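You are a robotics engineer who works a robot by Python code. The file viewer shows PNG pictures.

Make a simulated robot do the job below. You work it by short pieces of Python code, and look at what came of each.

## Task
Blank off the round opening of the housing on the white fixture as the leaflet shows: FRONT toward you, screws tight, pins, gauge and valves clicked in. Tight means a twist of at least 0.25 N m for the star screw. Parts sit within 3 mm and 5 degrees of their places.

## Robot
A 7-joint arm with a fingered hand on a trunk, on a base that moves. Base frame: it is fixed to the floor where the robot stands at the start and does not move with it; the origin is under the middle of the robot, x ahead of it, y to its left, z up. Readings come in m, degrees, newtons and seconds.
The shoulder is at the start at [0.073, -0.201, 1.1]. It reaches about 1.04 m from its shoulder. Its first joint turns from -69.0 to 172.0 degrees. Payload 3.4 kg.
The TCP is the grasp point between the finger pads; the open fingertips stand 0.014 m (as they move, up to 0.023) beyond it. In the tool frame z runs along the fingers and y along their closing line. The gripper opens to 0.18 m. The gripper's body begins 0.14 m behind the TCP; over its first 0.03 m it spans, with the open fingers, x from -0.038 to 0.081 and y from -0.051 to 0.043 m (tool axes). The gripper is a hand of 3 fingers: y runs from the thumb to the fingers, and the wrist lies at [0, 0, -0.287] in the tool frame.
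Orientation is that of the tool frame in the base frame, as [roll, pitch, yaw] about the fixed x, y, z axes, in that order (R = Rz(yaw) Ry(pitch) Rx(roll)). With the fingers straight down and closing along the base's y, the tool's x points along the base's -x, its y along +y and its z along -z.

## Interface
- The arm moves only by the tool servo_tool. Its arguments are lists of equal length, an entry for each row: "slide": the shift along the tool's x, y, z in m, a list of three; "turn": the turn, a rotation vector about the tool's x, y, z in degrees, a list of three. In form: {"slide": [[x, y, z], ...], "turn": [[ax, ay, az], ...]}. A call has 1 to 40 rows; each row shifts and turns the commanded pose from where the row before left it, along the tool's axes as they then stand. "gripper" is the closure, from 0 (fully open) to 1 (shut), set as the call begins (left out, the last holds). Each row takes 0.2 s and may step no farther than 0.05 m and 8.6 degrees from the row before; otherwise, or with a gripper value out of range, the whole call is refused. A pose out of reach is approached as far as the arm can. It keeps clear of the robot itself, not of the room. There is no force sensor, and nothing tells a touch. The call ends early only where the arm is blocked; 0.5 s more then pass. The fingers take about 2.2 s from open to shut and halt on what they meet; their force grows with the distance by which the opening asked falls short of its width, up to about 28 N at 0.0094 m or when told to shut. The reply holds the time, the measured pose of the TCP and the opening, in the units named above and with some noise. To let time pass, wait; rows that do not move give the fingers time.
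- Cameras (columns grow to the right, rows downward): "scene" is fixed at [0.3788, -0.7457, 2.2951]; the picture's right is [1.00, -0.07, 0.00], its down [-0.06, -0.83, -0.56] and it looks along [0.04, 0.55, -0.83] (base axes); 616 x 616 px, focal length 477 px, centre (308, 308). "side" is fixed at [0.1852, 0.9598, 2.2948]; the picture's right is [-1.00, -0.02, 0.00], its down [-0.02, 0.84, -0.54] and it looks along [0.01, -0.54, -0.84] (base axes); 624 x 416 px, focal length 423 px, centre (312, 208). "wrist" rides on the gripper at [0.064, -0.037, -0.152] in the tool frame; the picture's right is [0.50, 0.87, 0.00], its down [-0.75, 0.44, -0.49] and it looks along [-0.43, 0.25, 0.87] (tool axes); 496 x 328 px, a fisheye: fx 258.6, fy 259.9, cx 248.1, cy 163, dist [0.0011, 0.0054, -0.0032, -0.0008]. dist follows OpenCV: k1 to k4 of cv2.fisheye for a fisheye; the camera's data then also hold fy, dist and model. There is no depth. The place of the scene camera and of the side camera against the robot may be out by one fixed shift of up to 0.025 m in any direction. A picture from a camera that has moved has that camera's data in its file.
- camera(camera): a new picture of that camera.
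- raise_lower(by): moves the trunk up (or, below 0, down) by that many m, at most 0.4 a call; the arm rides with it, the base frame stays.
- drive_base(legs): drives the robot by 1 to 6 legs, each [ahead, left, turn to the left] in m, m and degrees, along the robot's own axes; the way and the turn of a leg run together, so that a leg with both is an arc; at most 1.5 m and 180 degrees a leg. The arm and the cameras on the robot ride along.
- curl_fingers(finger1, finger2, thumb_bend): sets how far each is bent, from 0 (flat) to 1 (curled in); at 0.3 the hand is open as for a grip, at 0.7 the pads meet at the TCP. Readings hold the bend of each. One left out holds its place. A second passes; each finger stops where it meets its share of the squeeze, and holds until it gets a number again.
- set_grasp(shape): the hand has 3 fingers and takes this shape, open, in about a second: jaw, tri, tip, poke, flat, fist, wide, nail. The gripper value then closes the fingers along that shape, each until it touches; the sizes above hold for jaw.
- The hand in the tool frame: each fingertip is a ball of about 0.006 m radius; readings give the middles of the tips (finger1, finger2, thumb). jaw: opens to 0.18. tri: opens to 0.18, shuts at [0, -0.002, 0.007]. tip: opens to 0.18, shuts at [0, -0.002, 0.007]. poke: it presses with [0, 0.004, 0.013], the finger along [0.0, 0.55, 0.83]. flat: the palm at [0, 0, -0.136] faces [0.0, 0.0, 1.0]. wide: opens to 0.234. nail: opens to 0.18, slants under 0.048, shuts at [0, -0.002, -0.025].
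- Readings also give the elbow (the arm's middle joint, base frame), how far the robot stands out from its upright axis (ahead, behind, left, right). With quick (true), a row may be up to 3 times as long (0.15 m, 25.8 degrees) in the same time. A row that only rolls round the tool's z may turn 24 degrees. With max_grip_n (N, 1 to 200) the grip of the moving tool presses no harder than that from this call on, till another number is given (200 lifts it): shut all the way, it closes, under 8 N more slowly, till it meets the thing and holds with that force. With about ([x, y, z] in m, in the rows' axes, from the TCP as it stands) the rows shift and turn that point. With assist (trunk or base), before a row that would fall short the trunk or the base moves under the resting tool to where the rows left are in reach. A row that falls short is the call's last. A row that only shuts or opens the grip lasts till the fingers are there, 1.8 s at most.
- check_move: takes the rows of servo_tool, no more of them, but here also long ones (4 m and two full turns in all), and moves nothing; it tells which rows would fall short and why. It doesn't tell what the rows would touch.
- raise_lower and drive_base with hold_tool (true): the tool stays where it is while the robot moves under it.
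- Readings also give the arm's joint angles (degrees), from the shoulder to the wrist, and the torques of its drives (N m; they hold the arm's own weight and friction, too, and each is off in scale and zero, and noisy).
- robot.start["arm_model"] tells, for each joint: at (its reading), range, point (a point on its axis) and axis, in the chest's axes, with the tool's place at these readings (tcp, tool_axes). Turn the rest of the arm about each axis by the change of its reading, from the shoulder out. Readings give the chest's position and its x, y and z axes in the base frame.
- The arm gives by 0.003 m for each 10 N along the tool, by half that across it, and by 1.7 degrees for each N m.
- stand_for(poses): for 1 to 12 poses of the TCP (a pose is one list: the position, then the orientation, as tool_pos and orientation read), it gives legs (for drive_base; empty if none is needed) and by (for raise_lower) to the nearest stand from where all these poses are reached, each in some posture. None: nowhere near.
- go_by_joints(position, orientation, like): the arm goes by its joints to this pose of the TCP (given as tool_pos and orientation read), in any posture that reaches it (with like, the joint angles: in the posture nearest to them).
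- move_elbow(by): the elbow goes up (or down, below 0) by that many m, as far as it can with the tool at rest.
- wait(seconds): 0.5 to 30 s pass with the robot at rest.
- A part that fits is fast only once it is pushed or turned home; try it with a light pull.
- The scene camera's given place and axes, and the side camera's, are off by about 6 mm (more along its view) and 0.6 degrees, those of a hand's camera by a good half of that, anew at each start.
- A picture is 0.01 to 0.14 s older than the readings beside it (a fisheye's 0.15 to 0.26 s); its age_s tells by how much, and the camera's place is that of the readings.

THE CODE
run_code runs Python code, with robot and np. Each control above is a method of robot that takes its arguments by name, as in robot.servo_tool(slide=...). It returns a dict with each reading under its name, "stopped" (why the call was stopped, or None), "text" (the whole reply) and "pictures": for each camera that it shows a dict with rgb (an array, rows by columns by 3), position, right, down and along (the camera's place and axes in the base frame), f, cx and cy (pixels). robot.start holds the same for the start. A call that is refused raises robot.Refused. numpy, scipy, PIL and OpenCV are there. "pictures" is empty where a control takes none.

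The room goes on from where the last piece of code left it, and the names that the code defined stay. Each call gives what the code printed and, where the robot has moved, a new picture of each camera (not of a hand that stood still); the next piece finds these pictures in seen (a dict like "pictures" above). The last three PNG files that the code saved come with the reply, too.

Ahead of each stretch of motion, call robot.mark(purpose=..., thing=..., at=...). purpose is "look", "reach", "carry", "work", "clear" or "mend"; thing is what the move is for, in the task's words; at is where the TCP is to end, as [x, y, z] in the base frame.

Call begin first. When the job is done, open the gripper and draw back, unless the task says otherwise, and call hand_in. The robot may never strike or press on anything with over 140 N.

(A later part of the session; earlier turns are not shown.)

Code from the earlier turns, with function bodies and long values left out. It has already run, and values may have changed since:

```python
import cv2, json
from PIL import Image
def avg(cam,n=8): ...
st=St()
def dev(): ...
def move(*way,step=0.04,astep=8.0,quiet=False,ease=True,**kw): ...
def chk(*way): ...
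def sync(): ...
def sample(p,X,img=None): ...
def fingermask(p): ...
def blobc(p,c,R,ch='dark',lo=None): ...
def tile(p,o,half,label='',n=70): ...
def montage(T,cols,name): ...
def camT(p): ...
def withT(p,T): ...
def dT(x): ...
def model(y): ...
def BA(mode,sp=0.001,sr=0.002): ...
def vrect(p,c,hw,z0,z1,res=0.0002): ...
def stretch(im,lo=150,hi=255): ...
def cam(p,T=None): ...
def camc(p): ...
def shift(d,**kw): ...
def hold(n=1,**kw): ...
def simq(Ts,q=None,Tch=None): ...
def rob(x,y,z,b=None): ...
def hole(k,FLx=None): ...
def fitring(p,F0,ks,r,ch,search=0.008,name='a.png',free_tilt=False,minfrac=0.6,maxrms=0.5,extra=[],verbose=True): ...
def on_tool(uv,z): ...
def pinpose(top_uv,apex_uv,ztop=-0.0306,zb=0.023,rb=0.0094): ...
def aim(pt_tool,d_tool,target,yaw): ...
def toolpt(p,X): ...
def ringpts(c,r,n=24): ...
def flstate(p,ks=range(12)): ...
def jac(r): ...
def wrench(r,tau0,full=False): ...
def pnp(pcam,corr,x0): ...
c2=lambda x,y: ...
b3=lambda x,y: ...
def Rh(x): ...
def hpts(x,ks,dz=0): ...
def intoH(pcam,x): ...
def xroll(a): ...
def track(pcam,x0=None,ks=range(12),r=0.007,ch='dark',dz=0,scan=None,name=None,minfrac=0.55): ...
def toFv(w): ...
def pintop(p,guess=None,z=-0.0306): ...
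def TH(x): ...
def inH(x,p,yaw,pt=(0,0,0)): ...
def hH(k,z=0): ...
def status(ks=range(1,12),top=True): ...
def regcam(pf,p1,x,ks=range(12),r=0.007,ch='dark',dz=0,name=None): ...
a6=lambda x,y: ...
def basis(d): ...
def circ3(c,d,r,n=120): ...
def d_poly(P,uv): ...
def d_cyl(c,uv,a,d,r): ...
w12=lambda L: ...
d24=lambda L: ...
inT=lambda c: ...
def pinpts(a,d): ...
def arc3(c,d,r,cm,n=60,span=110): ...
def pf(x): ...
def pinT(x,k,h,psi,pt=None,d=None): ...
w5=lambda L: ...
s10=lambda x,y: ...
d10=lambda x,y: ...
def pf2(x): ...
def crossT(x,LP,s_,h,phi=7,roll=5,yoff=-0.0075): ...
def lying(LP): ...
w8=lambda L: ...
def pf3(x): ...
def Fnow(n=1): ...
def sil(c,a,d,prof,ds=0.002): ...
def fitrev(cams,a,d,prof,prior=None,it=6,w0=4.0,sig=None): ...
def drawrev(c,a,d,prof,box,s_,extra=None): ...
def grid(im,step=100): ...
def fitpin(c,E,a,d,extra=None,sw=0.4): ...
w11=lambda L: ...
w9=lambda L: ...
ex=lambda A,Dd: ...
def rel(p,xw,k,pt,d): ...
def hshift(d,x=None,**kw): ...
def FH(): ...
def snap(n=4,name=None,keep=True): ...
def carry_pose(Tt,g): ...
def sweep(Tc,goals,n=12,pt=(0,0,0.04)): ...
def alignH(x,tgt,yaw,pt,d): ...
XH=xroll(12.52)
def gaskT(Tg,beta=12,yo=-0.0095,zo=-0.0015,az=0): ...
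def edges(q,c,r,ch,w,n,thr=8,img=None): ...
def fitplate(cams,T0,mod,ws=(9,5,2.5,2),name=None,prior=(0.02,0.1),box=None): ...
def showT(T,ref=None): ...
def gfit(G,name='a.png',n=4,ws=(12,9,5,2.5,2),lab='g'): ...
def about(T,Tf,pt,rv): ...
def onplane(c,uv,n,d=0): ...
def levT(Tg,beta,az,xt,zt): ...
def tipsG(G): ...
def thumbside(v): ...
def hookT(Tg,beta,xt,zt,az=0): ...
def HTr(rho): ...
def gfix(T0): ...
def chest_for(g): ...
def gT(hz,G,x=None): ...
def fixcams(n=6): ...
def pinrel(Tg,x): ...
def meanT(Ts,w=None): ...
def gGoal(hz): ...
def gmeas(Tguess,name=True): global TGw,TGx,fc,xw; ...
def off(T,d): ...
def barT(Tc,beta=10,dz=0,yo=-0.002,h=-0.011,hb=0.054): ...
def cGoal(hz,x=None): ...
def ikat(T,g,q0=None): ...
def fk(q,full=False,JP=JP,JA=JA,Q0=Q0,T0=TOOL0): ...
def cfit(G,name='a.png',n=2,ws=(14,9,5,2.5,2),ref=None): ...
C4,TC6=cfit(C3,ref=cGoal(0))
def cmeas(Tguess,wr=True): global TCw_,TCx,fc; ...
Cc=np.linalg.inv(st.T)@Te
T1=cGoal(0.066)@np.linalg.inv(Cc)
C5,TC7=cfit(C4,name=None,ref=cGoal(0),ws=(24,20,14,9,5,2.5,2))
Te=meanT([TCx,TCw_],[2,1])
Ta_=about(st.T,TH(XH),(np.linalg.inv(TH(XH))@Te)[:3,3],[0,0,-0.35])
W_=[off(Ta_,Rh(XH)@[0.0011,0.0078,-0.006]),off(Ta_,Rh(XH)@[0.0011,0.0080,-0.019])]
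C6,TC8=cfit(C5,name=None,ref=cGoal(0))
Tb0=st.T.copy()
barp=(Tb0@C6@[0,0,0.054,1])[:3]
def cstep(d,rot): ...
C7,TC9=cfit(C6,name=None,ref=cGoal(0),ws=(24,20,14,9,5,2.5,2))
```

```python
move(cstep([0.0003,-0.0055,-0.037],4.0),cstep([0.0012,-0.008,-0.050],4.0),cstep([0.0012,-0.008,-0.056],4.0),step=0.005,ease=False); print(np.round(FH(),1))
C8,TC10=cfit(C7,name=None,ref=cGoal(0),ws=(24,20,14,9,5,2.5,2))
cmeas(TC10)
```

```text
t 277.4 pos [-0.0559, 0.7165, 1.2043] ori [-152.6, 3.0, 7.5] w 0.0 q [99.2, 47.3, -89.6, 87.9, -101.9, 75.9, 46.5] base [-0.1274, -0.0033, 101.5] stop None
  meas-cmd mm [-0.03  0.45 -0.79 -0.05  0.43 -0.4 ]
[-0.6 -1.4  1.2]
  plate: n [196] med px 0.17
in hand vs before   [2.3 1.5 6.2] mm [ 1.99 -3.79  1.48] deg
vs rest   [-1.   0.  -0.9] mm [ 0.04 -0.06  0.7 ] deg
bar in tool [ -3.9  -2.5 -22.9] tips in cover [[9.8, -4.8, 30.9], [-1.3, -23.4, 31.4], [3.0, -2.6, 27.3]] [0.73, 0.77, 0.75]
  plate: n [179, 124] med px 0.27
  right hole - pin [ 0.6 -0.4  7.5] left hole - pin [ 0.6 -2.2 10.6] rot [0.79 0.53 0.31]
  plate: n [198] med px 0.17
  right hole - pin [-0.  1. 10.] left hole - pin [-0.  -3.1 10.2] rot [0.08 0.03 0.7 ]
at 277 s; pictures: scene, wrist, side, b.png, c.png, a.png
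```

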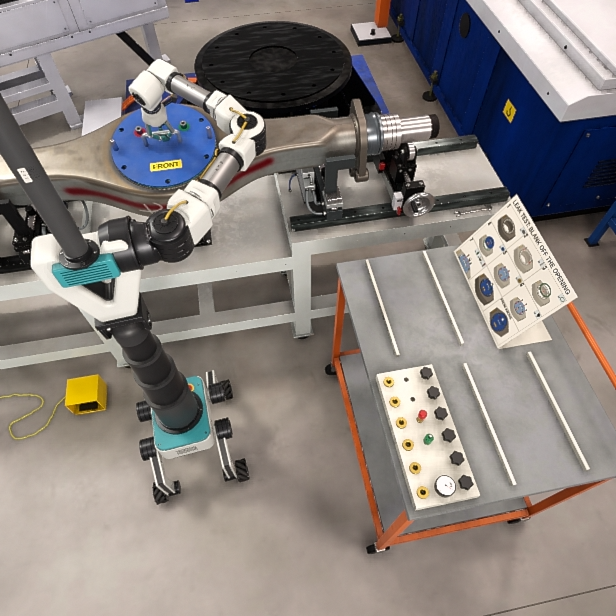

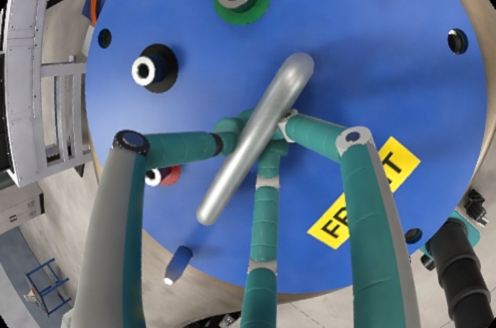

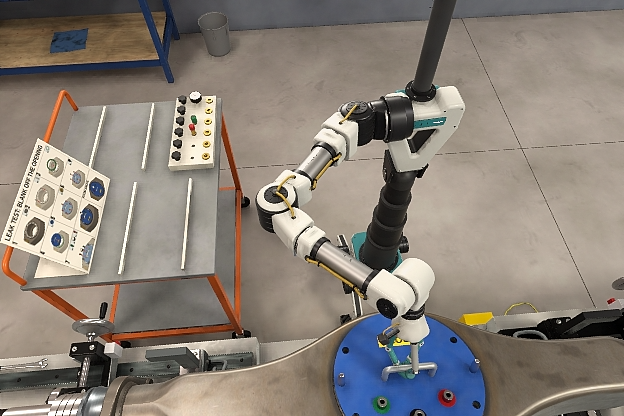

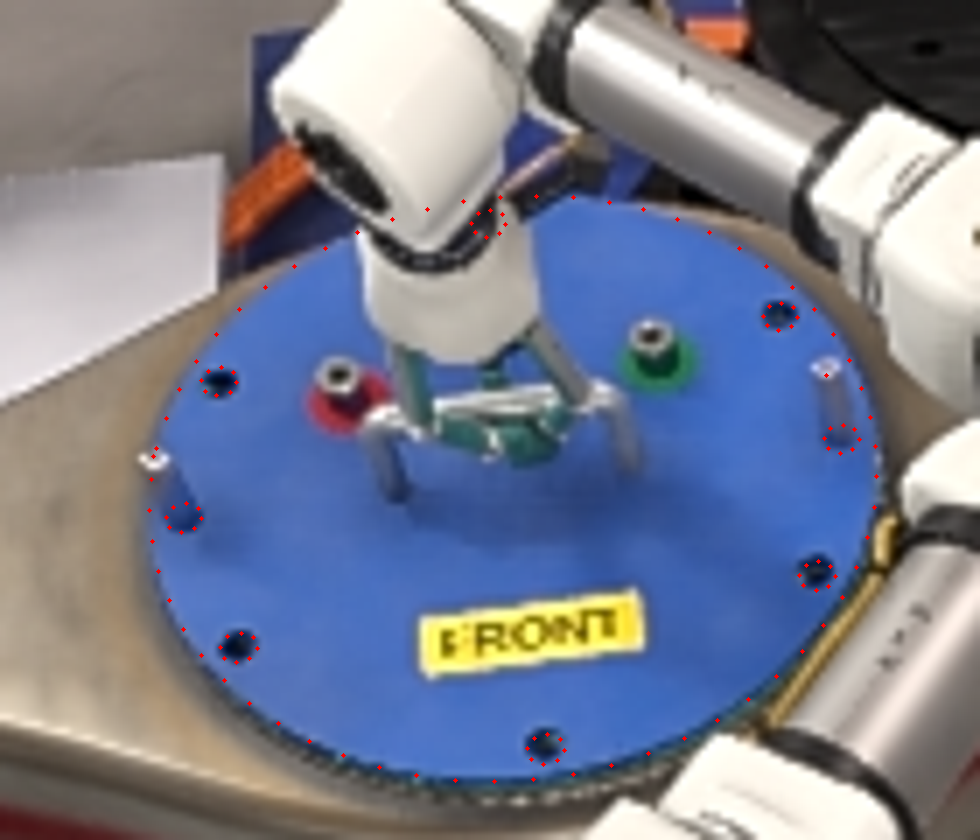

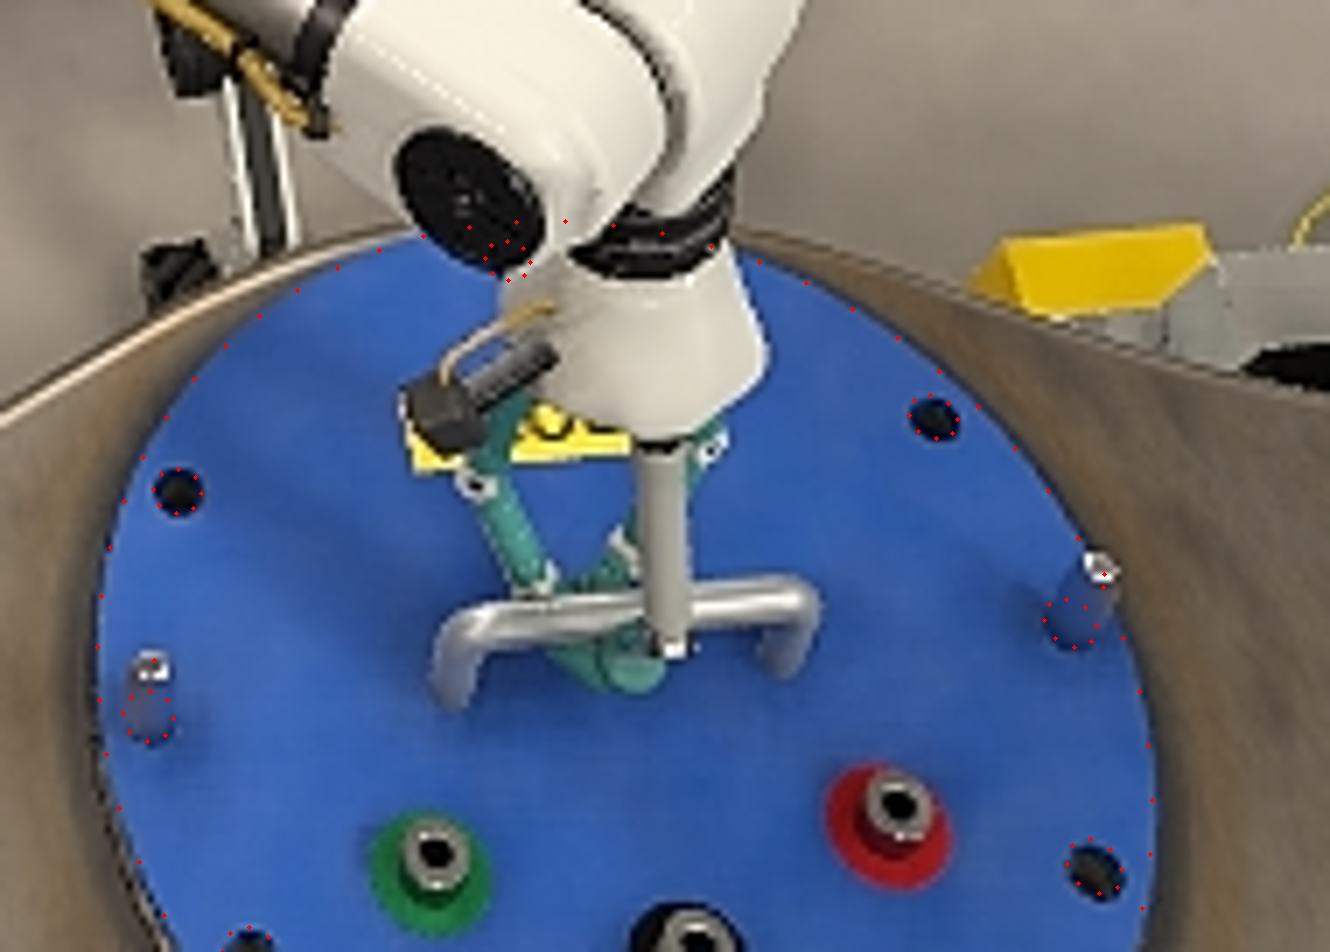

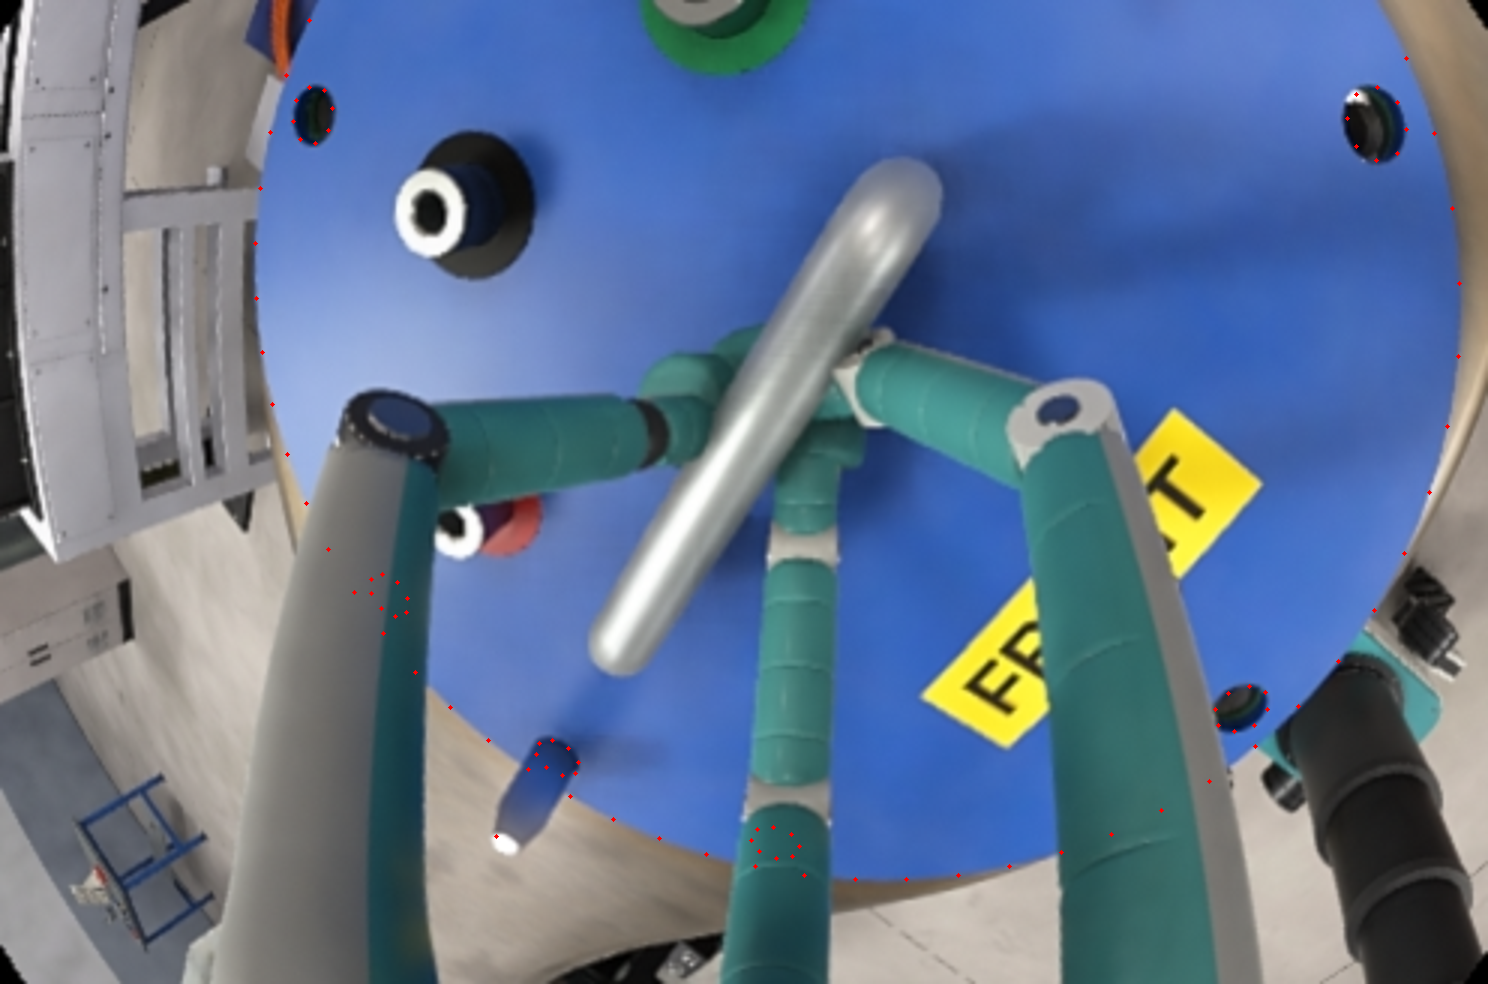

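```python
import os
print(os.listdir('pics')[:20], len(os.listdir('pics')))
s=avg('scene',4); d=avg('side',4); w=avg('wrist',2)
Image.fromarray(s['rgb']).resize((1232,1232),Image.LANCZOS).save('a.png')
Image.fromarray(d['rgb']).resize((1248,832),Image.LANCZOS).save('b.png')
Image.fromarray(w['rgb']).resize((992,656),Image.LANCZOS).save('c.png')
print(st.r['text'])
```

```text
['024_wrist.json', '987_side.png', '946_side.json', '171_side.png', '932_side.png', '136_wrist.png', '898_wrist.json', '001_scene.png', '463_wrist.json', '585_wrist.png', '1145_wrist.json', '421_wrist.json', '154_wrist.png', '768_wrist.json', '297_scene.json', '1037_scene.json', '922_wrist.png', '1055_scene.json', '178_wrist.png', '269_wrist.png'] 2268
time_s: 277.4
tool_pos: [-0.0559, 0.7165, 1.2043]
orientation: [-152.6, 3.0, 7.5]
grip_width: 0.0
shape: jaw
bend: [0.73, 0.77, 0.75]
fingertips: [[0.002, -0.0062, 0.0017], [0.0207, 0.004, -0.0025], [0.0001, 0.0013, 0.0036]]
joint angles: [99.2, 47.3, -89.6, 87.9, -101.9, 75.9, 46.5]
joint torques: [39.22, -2.75, 19.86, -1.36, -0.23, -2.76, -0.23]
elbow: [0.2669, 0.3859, 1.4358]
joints allow a turn about the tool's z of: [130.0, -210.0]
trunk travel left (down, up): [-0.496, 0.047]
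robot x, y, heading: [-0.1274, -0.0033, 101.5]
stands out: [0.716, 0.286, 0.266, 0.542]
chest position: [-0.1207, 0.0093, 1.3904]
chest axes: [[-0.1962, 0.9805, -0.007], [-0.9806, -0.1962, 0.0052], [0.0038, 0.0078, 1.0]]
at 277 s; pictures: a.png, b.png, c.png
```

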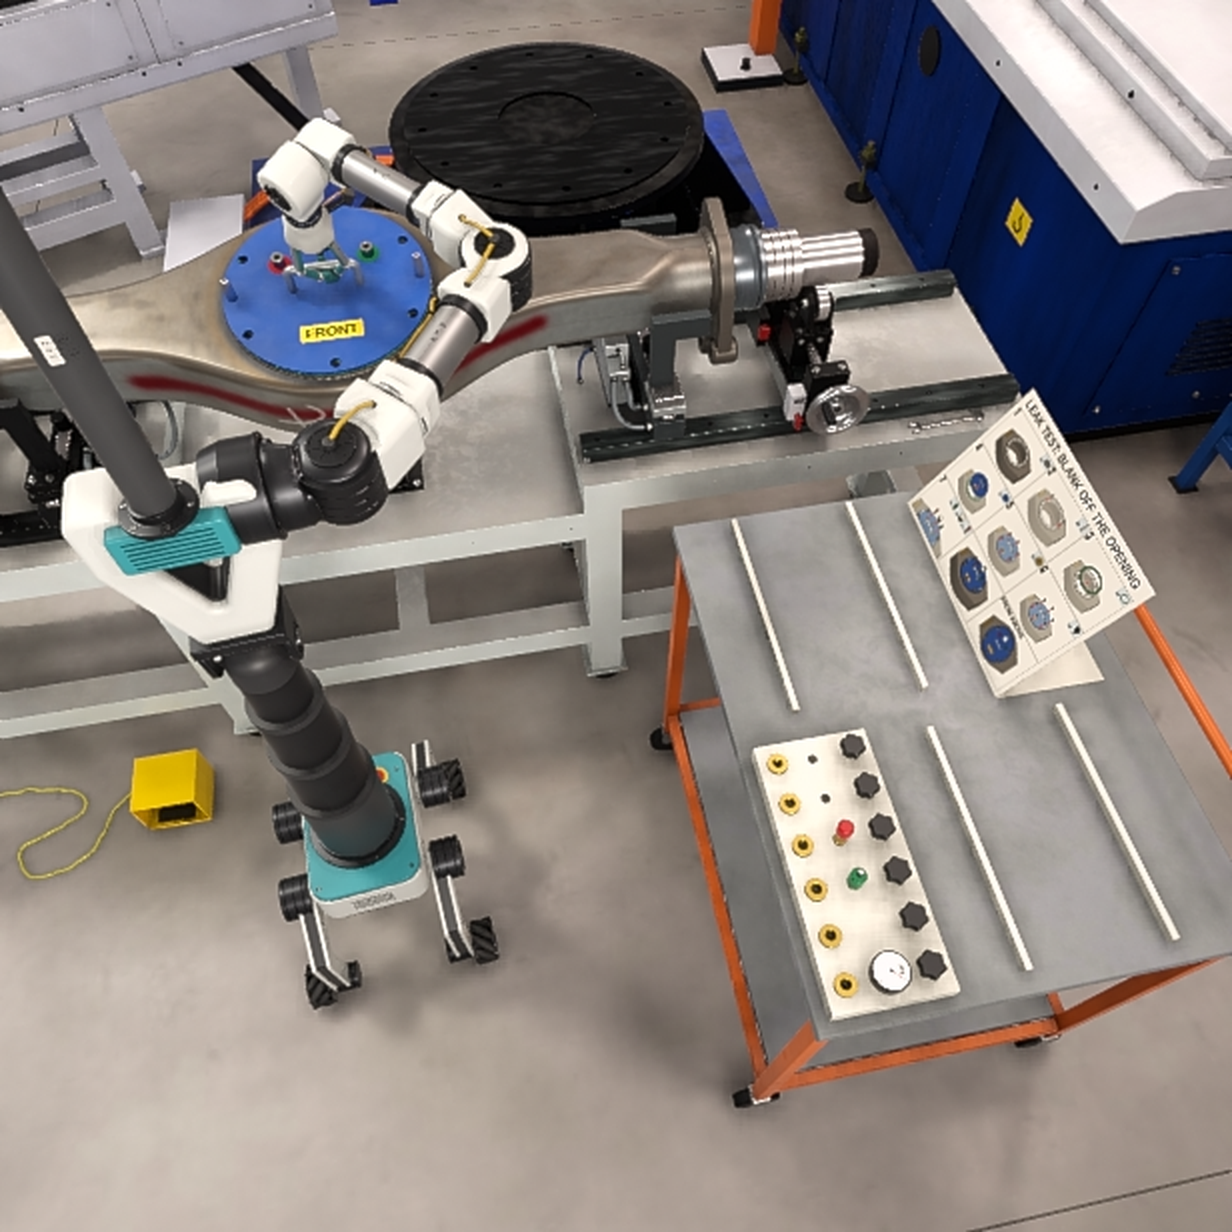

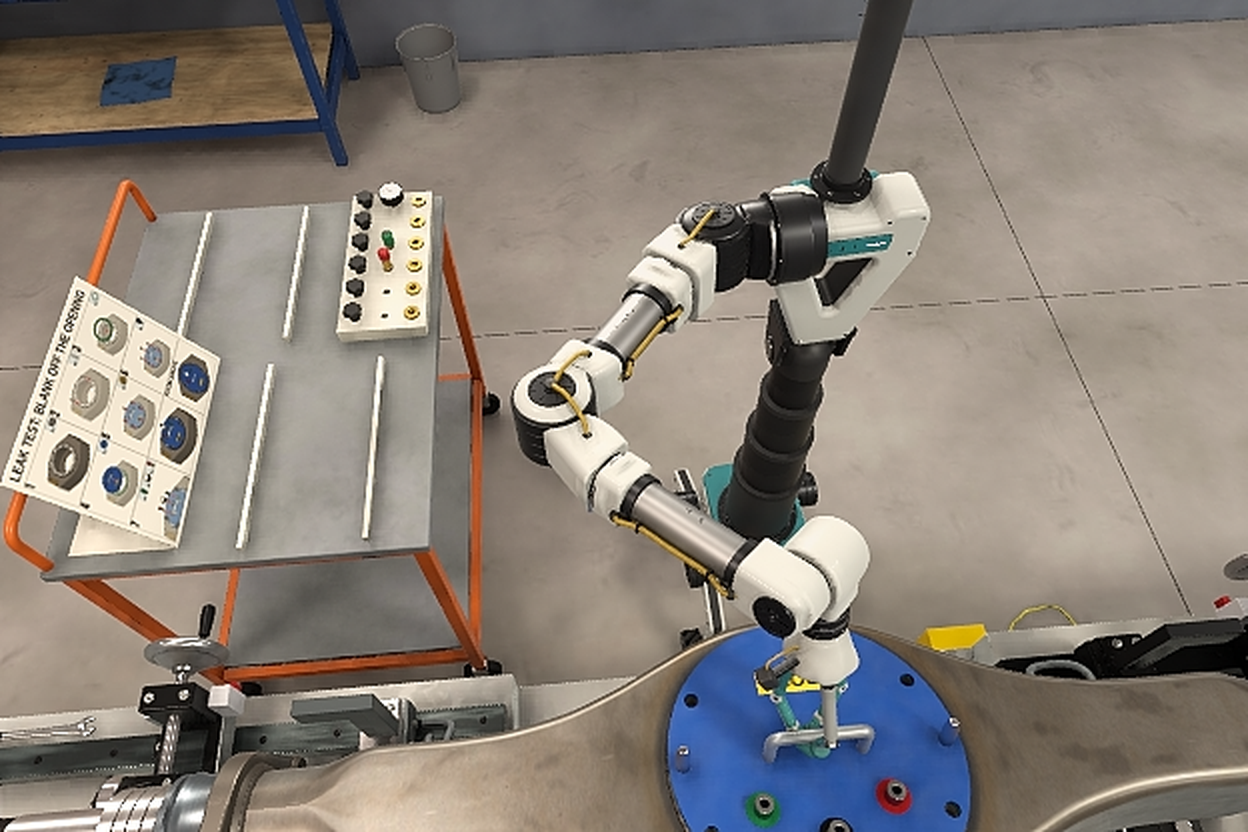

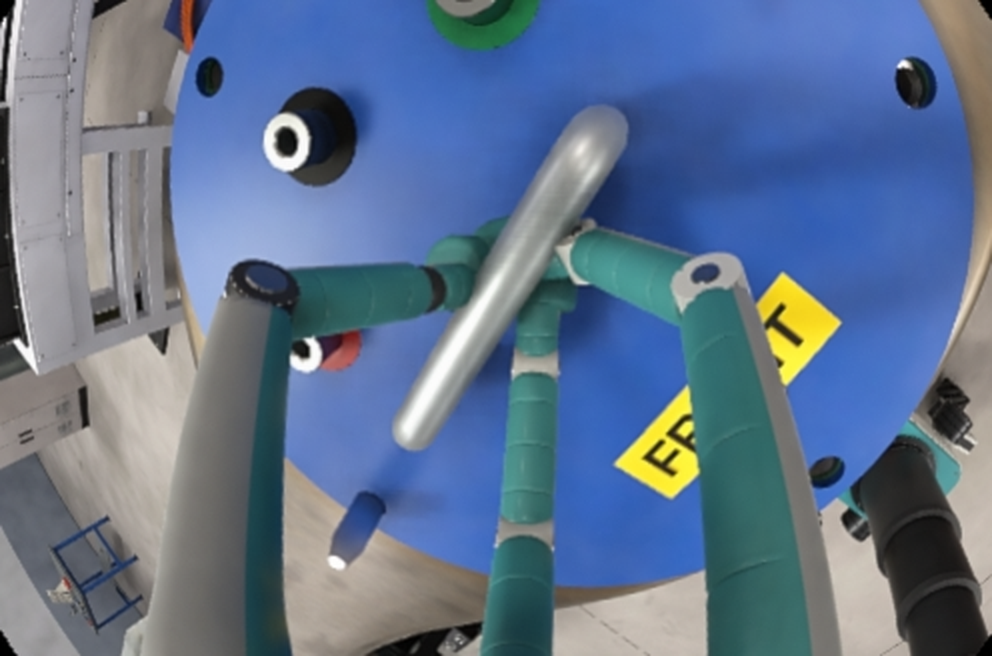

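```python
Tt=st.T.copy()
Tcov=TCw_.copy()
print('bar in tool',np.round((np.linalg.inv(Tt)@Tcov@[0,0,0.054,1])[:3]*1000,1),'tcp in cover',np.round((np.linalg.inv(Tcov)@Tt)[:3,3]*1000,1))
Ta=off(Tt,-Tt[:3,2]*0.075)
robot.mark(purpose='clear',thing='blue cover',at=Ta[:3,3].round(3).tolist())
hold(1,gripper=0.5,max_grip_n=13)
print(st.r['bend'],st.r['fingertips'],FH())
print([np.round((np.linalg.inv(Tcov)@st.T@np.r_[t,1])[:3]*1000,1).tolist() for t in st.r['fingertips']])
```

```text
bar in tool [ -3.9  -2.5 -22.9] tcp in cover [ 3.4 -2.8 31.1]
t 279.4 pos [-0.0556, 0.7174, 1.2028] ori [-152.8, 2.6, 8.1] w 0.0895 q [99.0, 46.9, -89.6, 87.0, -101.9, 75.8, 45.5] base [-0.1274, -0.0033, 101.5] stop None
  meas-cmd mm [ 0.27  1.35 -2.29 -0.2   0.    0.21]
[0.5, 0.5, 0.5] [[0.0445, 0.024, 0.0069], [-0.0448, 0.0258, 0.0084], [0.0001, -0.0508, 0.0082]] [-0.788   4.1226 19.5724]
[[-18.1, -46.6, 16.2], [-19.3, 42.7, 18.5], [54.6, -3.2, 36.1]]
at 279 s; pictures: scene, wrist, side
```

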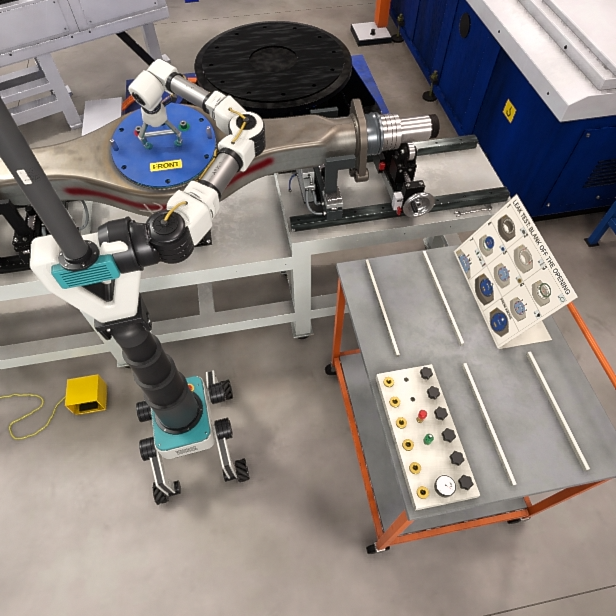

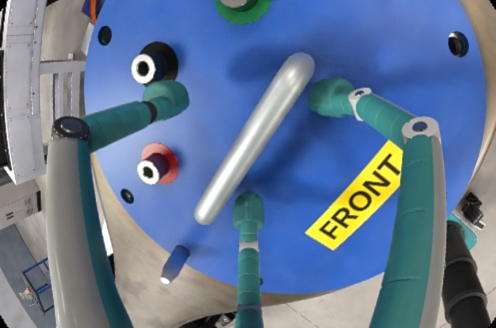

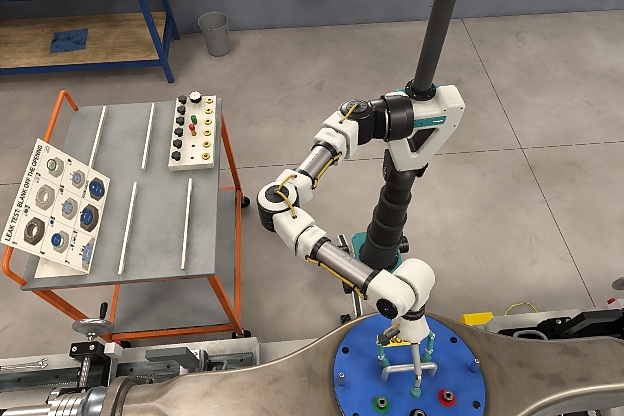

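```python
Ta=off(st.T,-st.T[:3,2]*0.065)
Tb=inH(XH,[0,-0.03,0.155],0)
print(Tb[:3,3]); print(np.round(simq([Ta,Tb]),1))
robot.mark(purpose='clear',thing='blue cover',at=Tb[:3,3].round(3).tolist())
move(Ta,Tb,step=0.03)
tau0=np.array(st.r['joint torques'])
cmeas(cGoal(-0.001))
showT(TCx,TH(XH)); showT(TCw_,TH(XH))
```

```text
[-0.052   0.6599  1.3092]
[[104.2  48.9 -87.6  91.3 -98.9  82.   47.    0.    0.3  -0.4   1.5]
 [108.5  40.1 -87.   75.9 -88.5  98.2  40.5   0.    0.3  -0.4   1.5]]
t 281.1 pos [-0.0528, 0.6622, 1.3067] ori [-167.5, 0.1, 6.7] w 0.0892 q [108.7, 40.2, -88.1, 75.8, -87.9, 97.5, 40.3] base [-0.1274, -0.0033, 101.5] stop None
  meas-cmd mm [-0.78  2.31 -2.51 -0.03  0.1   0.03]
  plate: n [143, 133] med px 0.28
  right hole - pin [0.5 0.2 8.3] left hole - pin [ 0.5 -1.1 10. ] rot [0.4  0.3  0.22]
  plate: n [232] med px 0.21
  right hole - pin [ 1.5 -0.6 13. ] left hole - pin [ 1.5 -3.5 13.6] rot [-0.6   0.09  0.49]
   [ 0.5 -0.5  9.2] mm [ 0.55 -0.08 90.22] deg
   [ 1.5 -2.1 13.3] mm [-0.4   0.55 90.49] deg
at 281 s; pictures: scene, wrist, side, b.png, c.png, a.png
```

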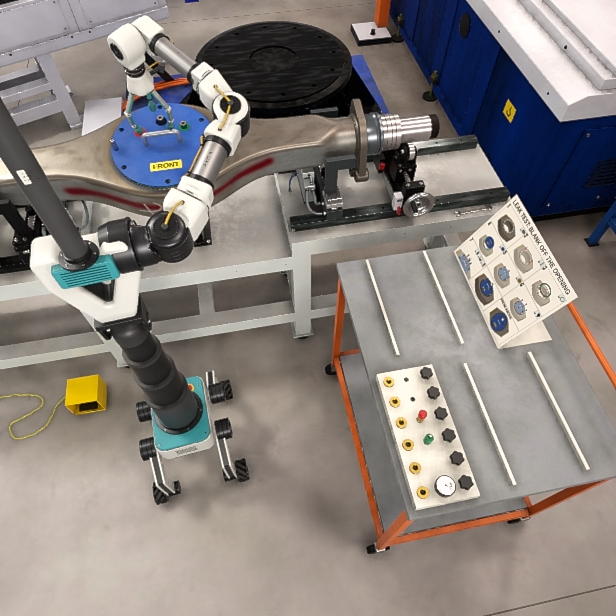

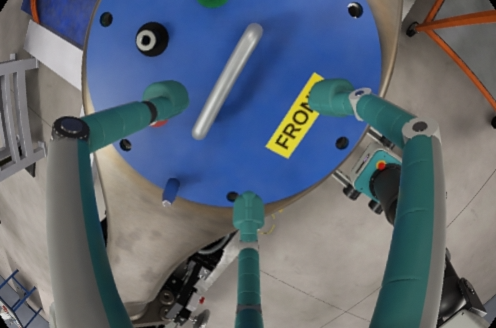

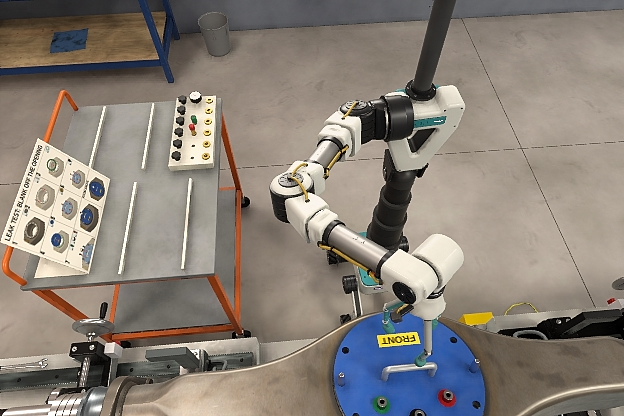

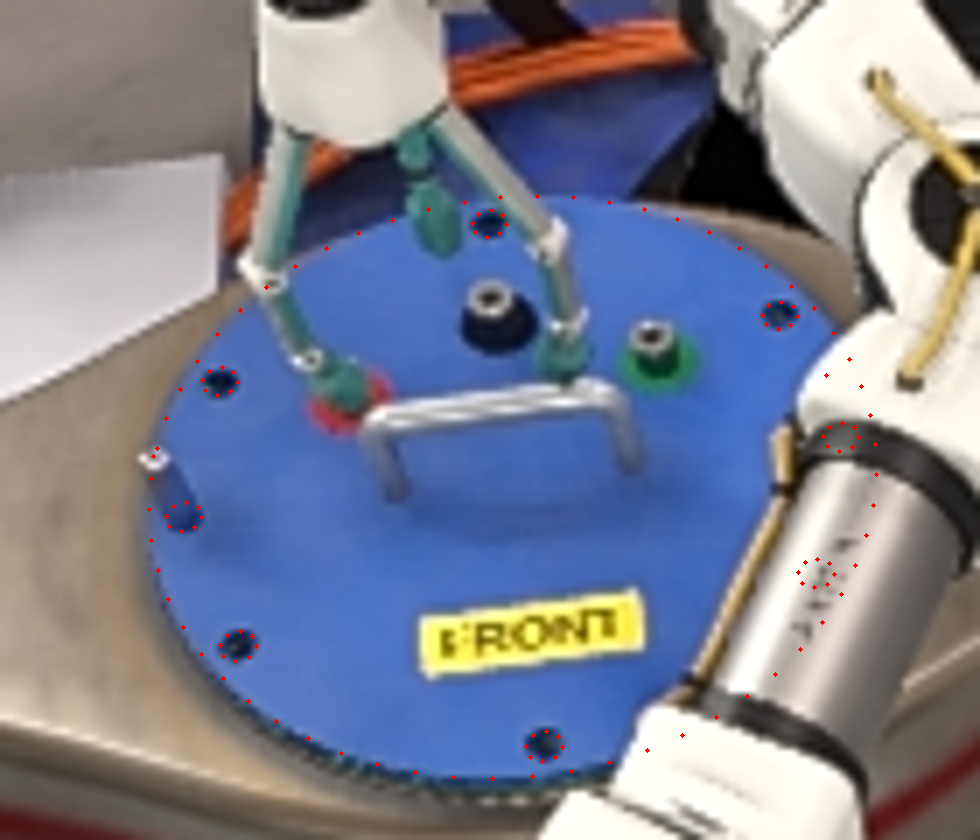

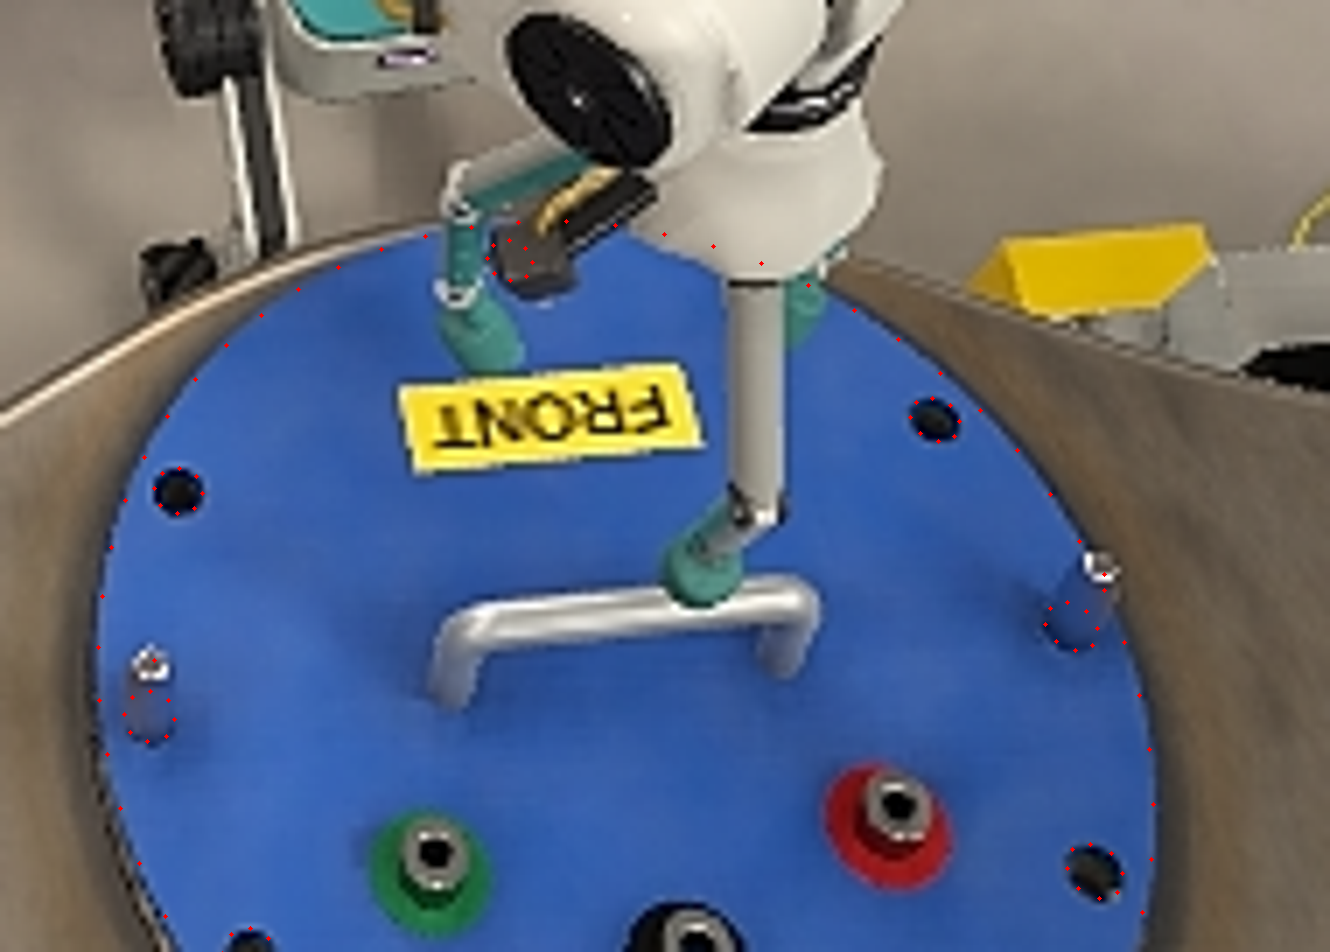

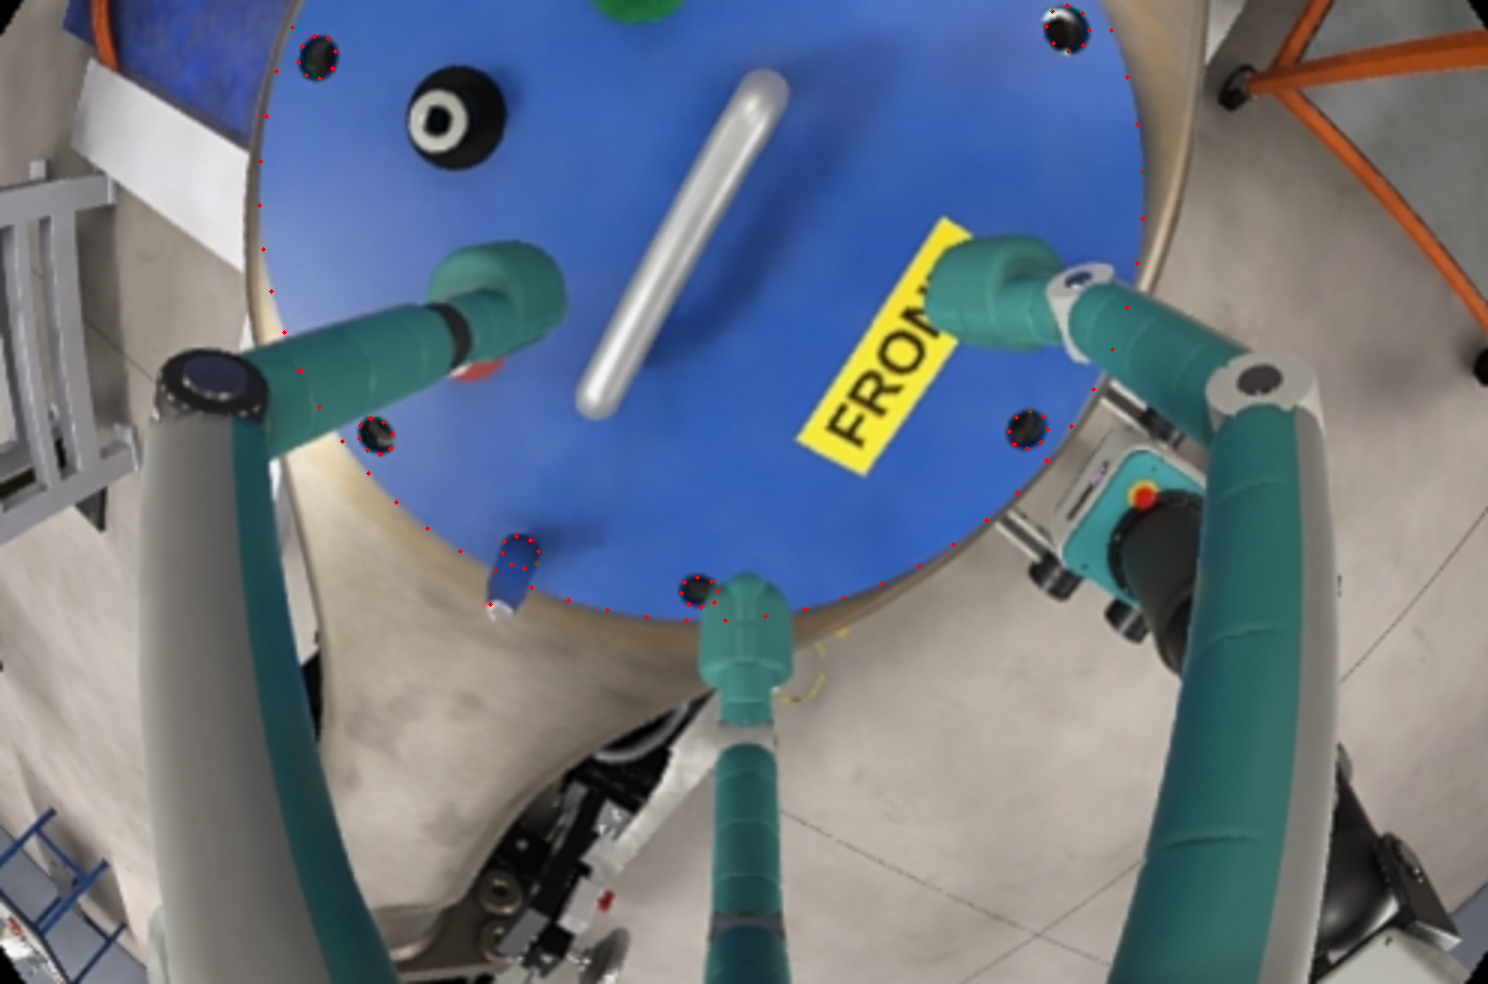

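```python
print(dev()); T_old=st.T.copy(); print(sync()); showT(st.T,T_old)
ims=[]
for i in (1,2,3,4,5,8):
    ims.append(cv2.resize(st.views[i]['rgb'],(744,492),interpolation=cv2.INTER_CUBIC))
montage(ims,2,'a.png')
ims=[]
for i in (50,51,52,53,54,55):
    ims.append(cv2.resize(st.views[i]['rgb'],(744,492),interpolation=cv2.INTER_CUBIC))
montage(ims,2,'b.png')
```

```text
[-0.78  2.31 -2.51 -0.03  0.1   0.03]
[-0.71  2.46 -2.49 -0.04  0.11  0.04]
   [-0.1  0.1 -0. ] mm [0.   0.01 0.01] deg
at 281 s; pictures: scene, wrist, side, a.png, b.png
```

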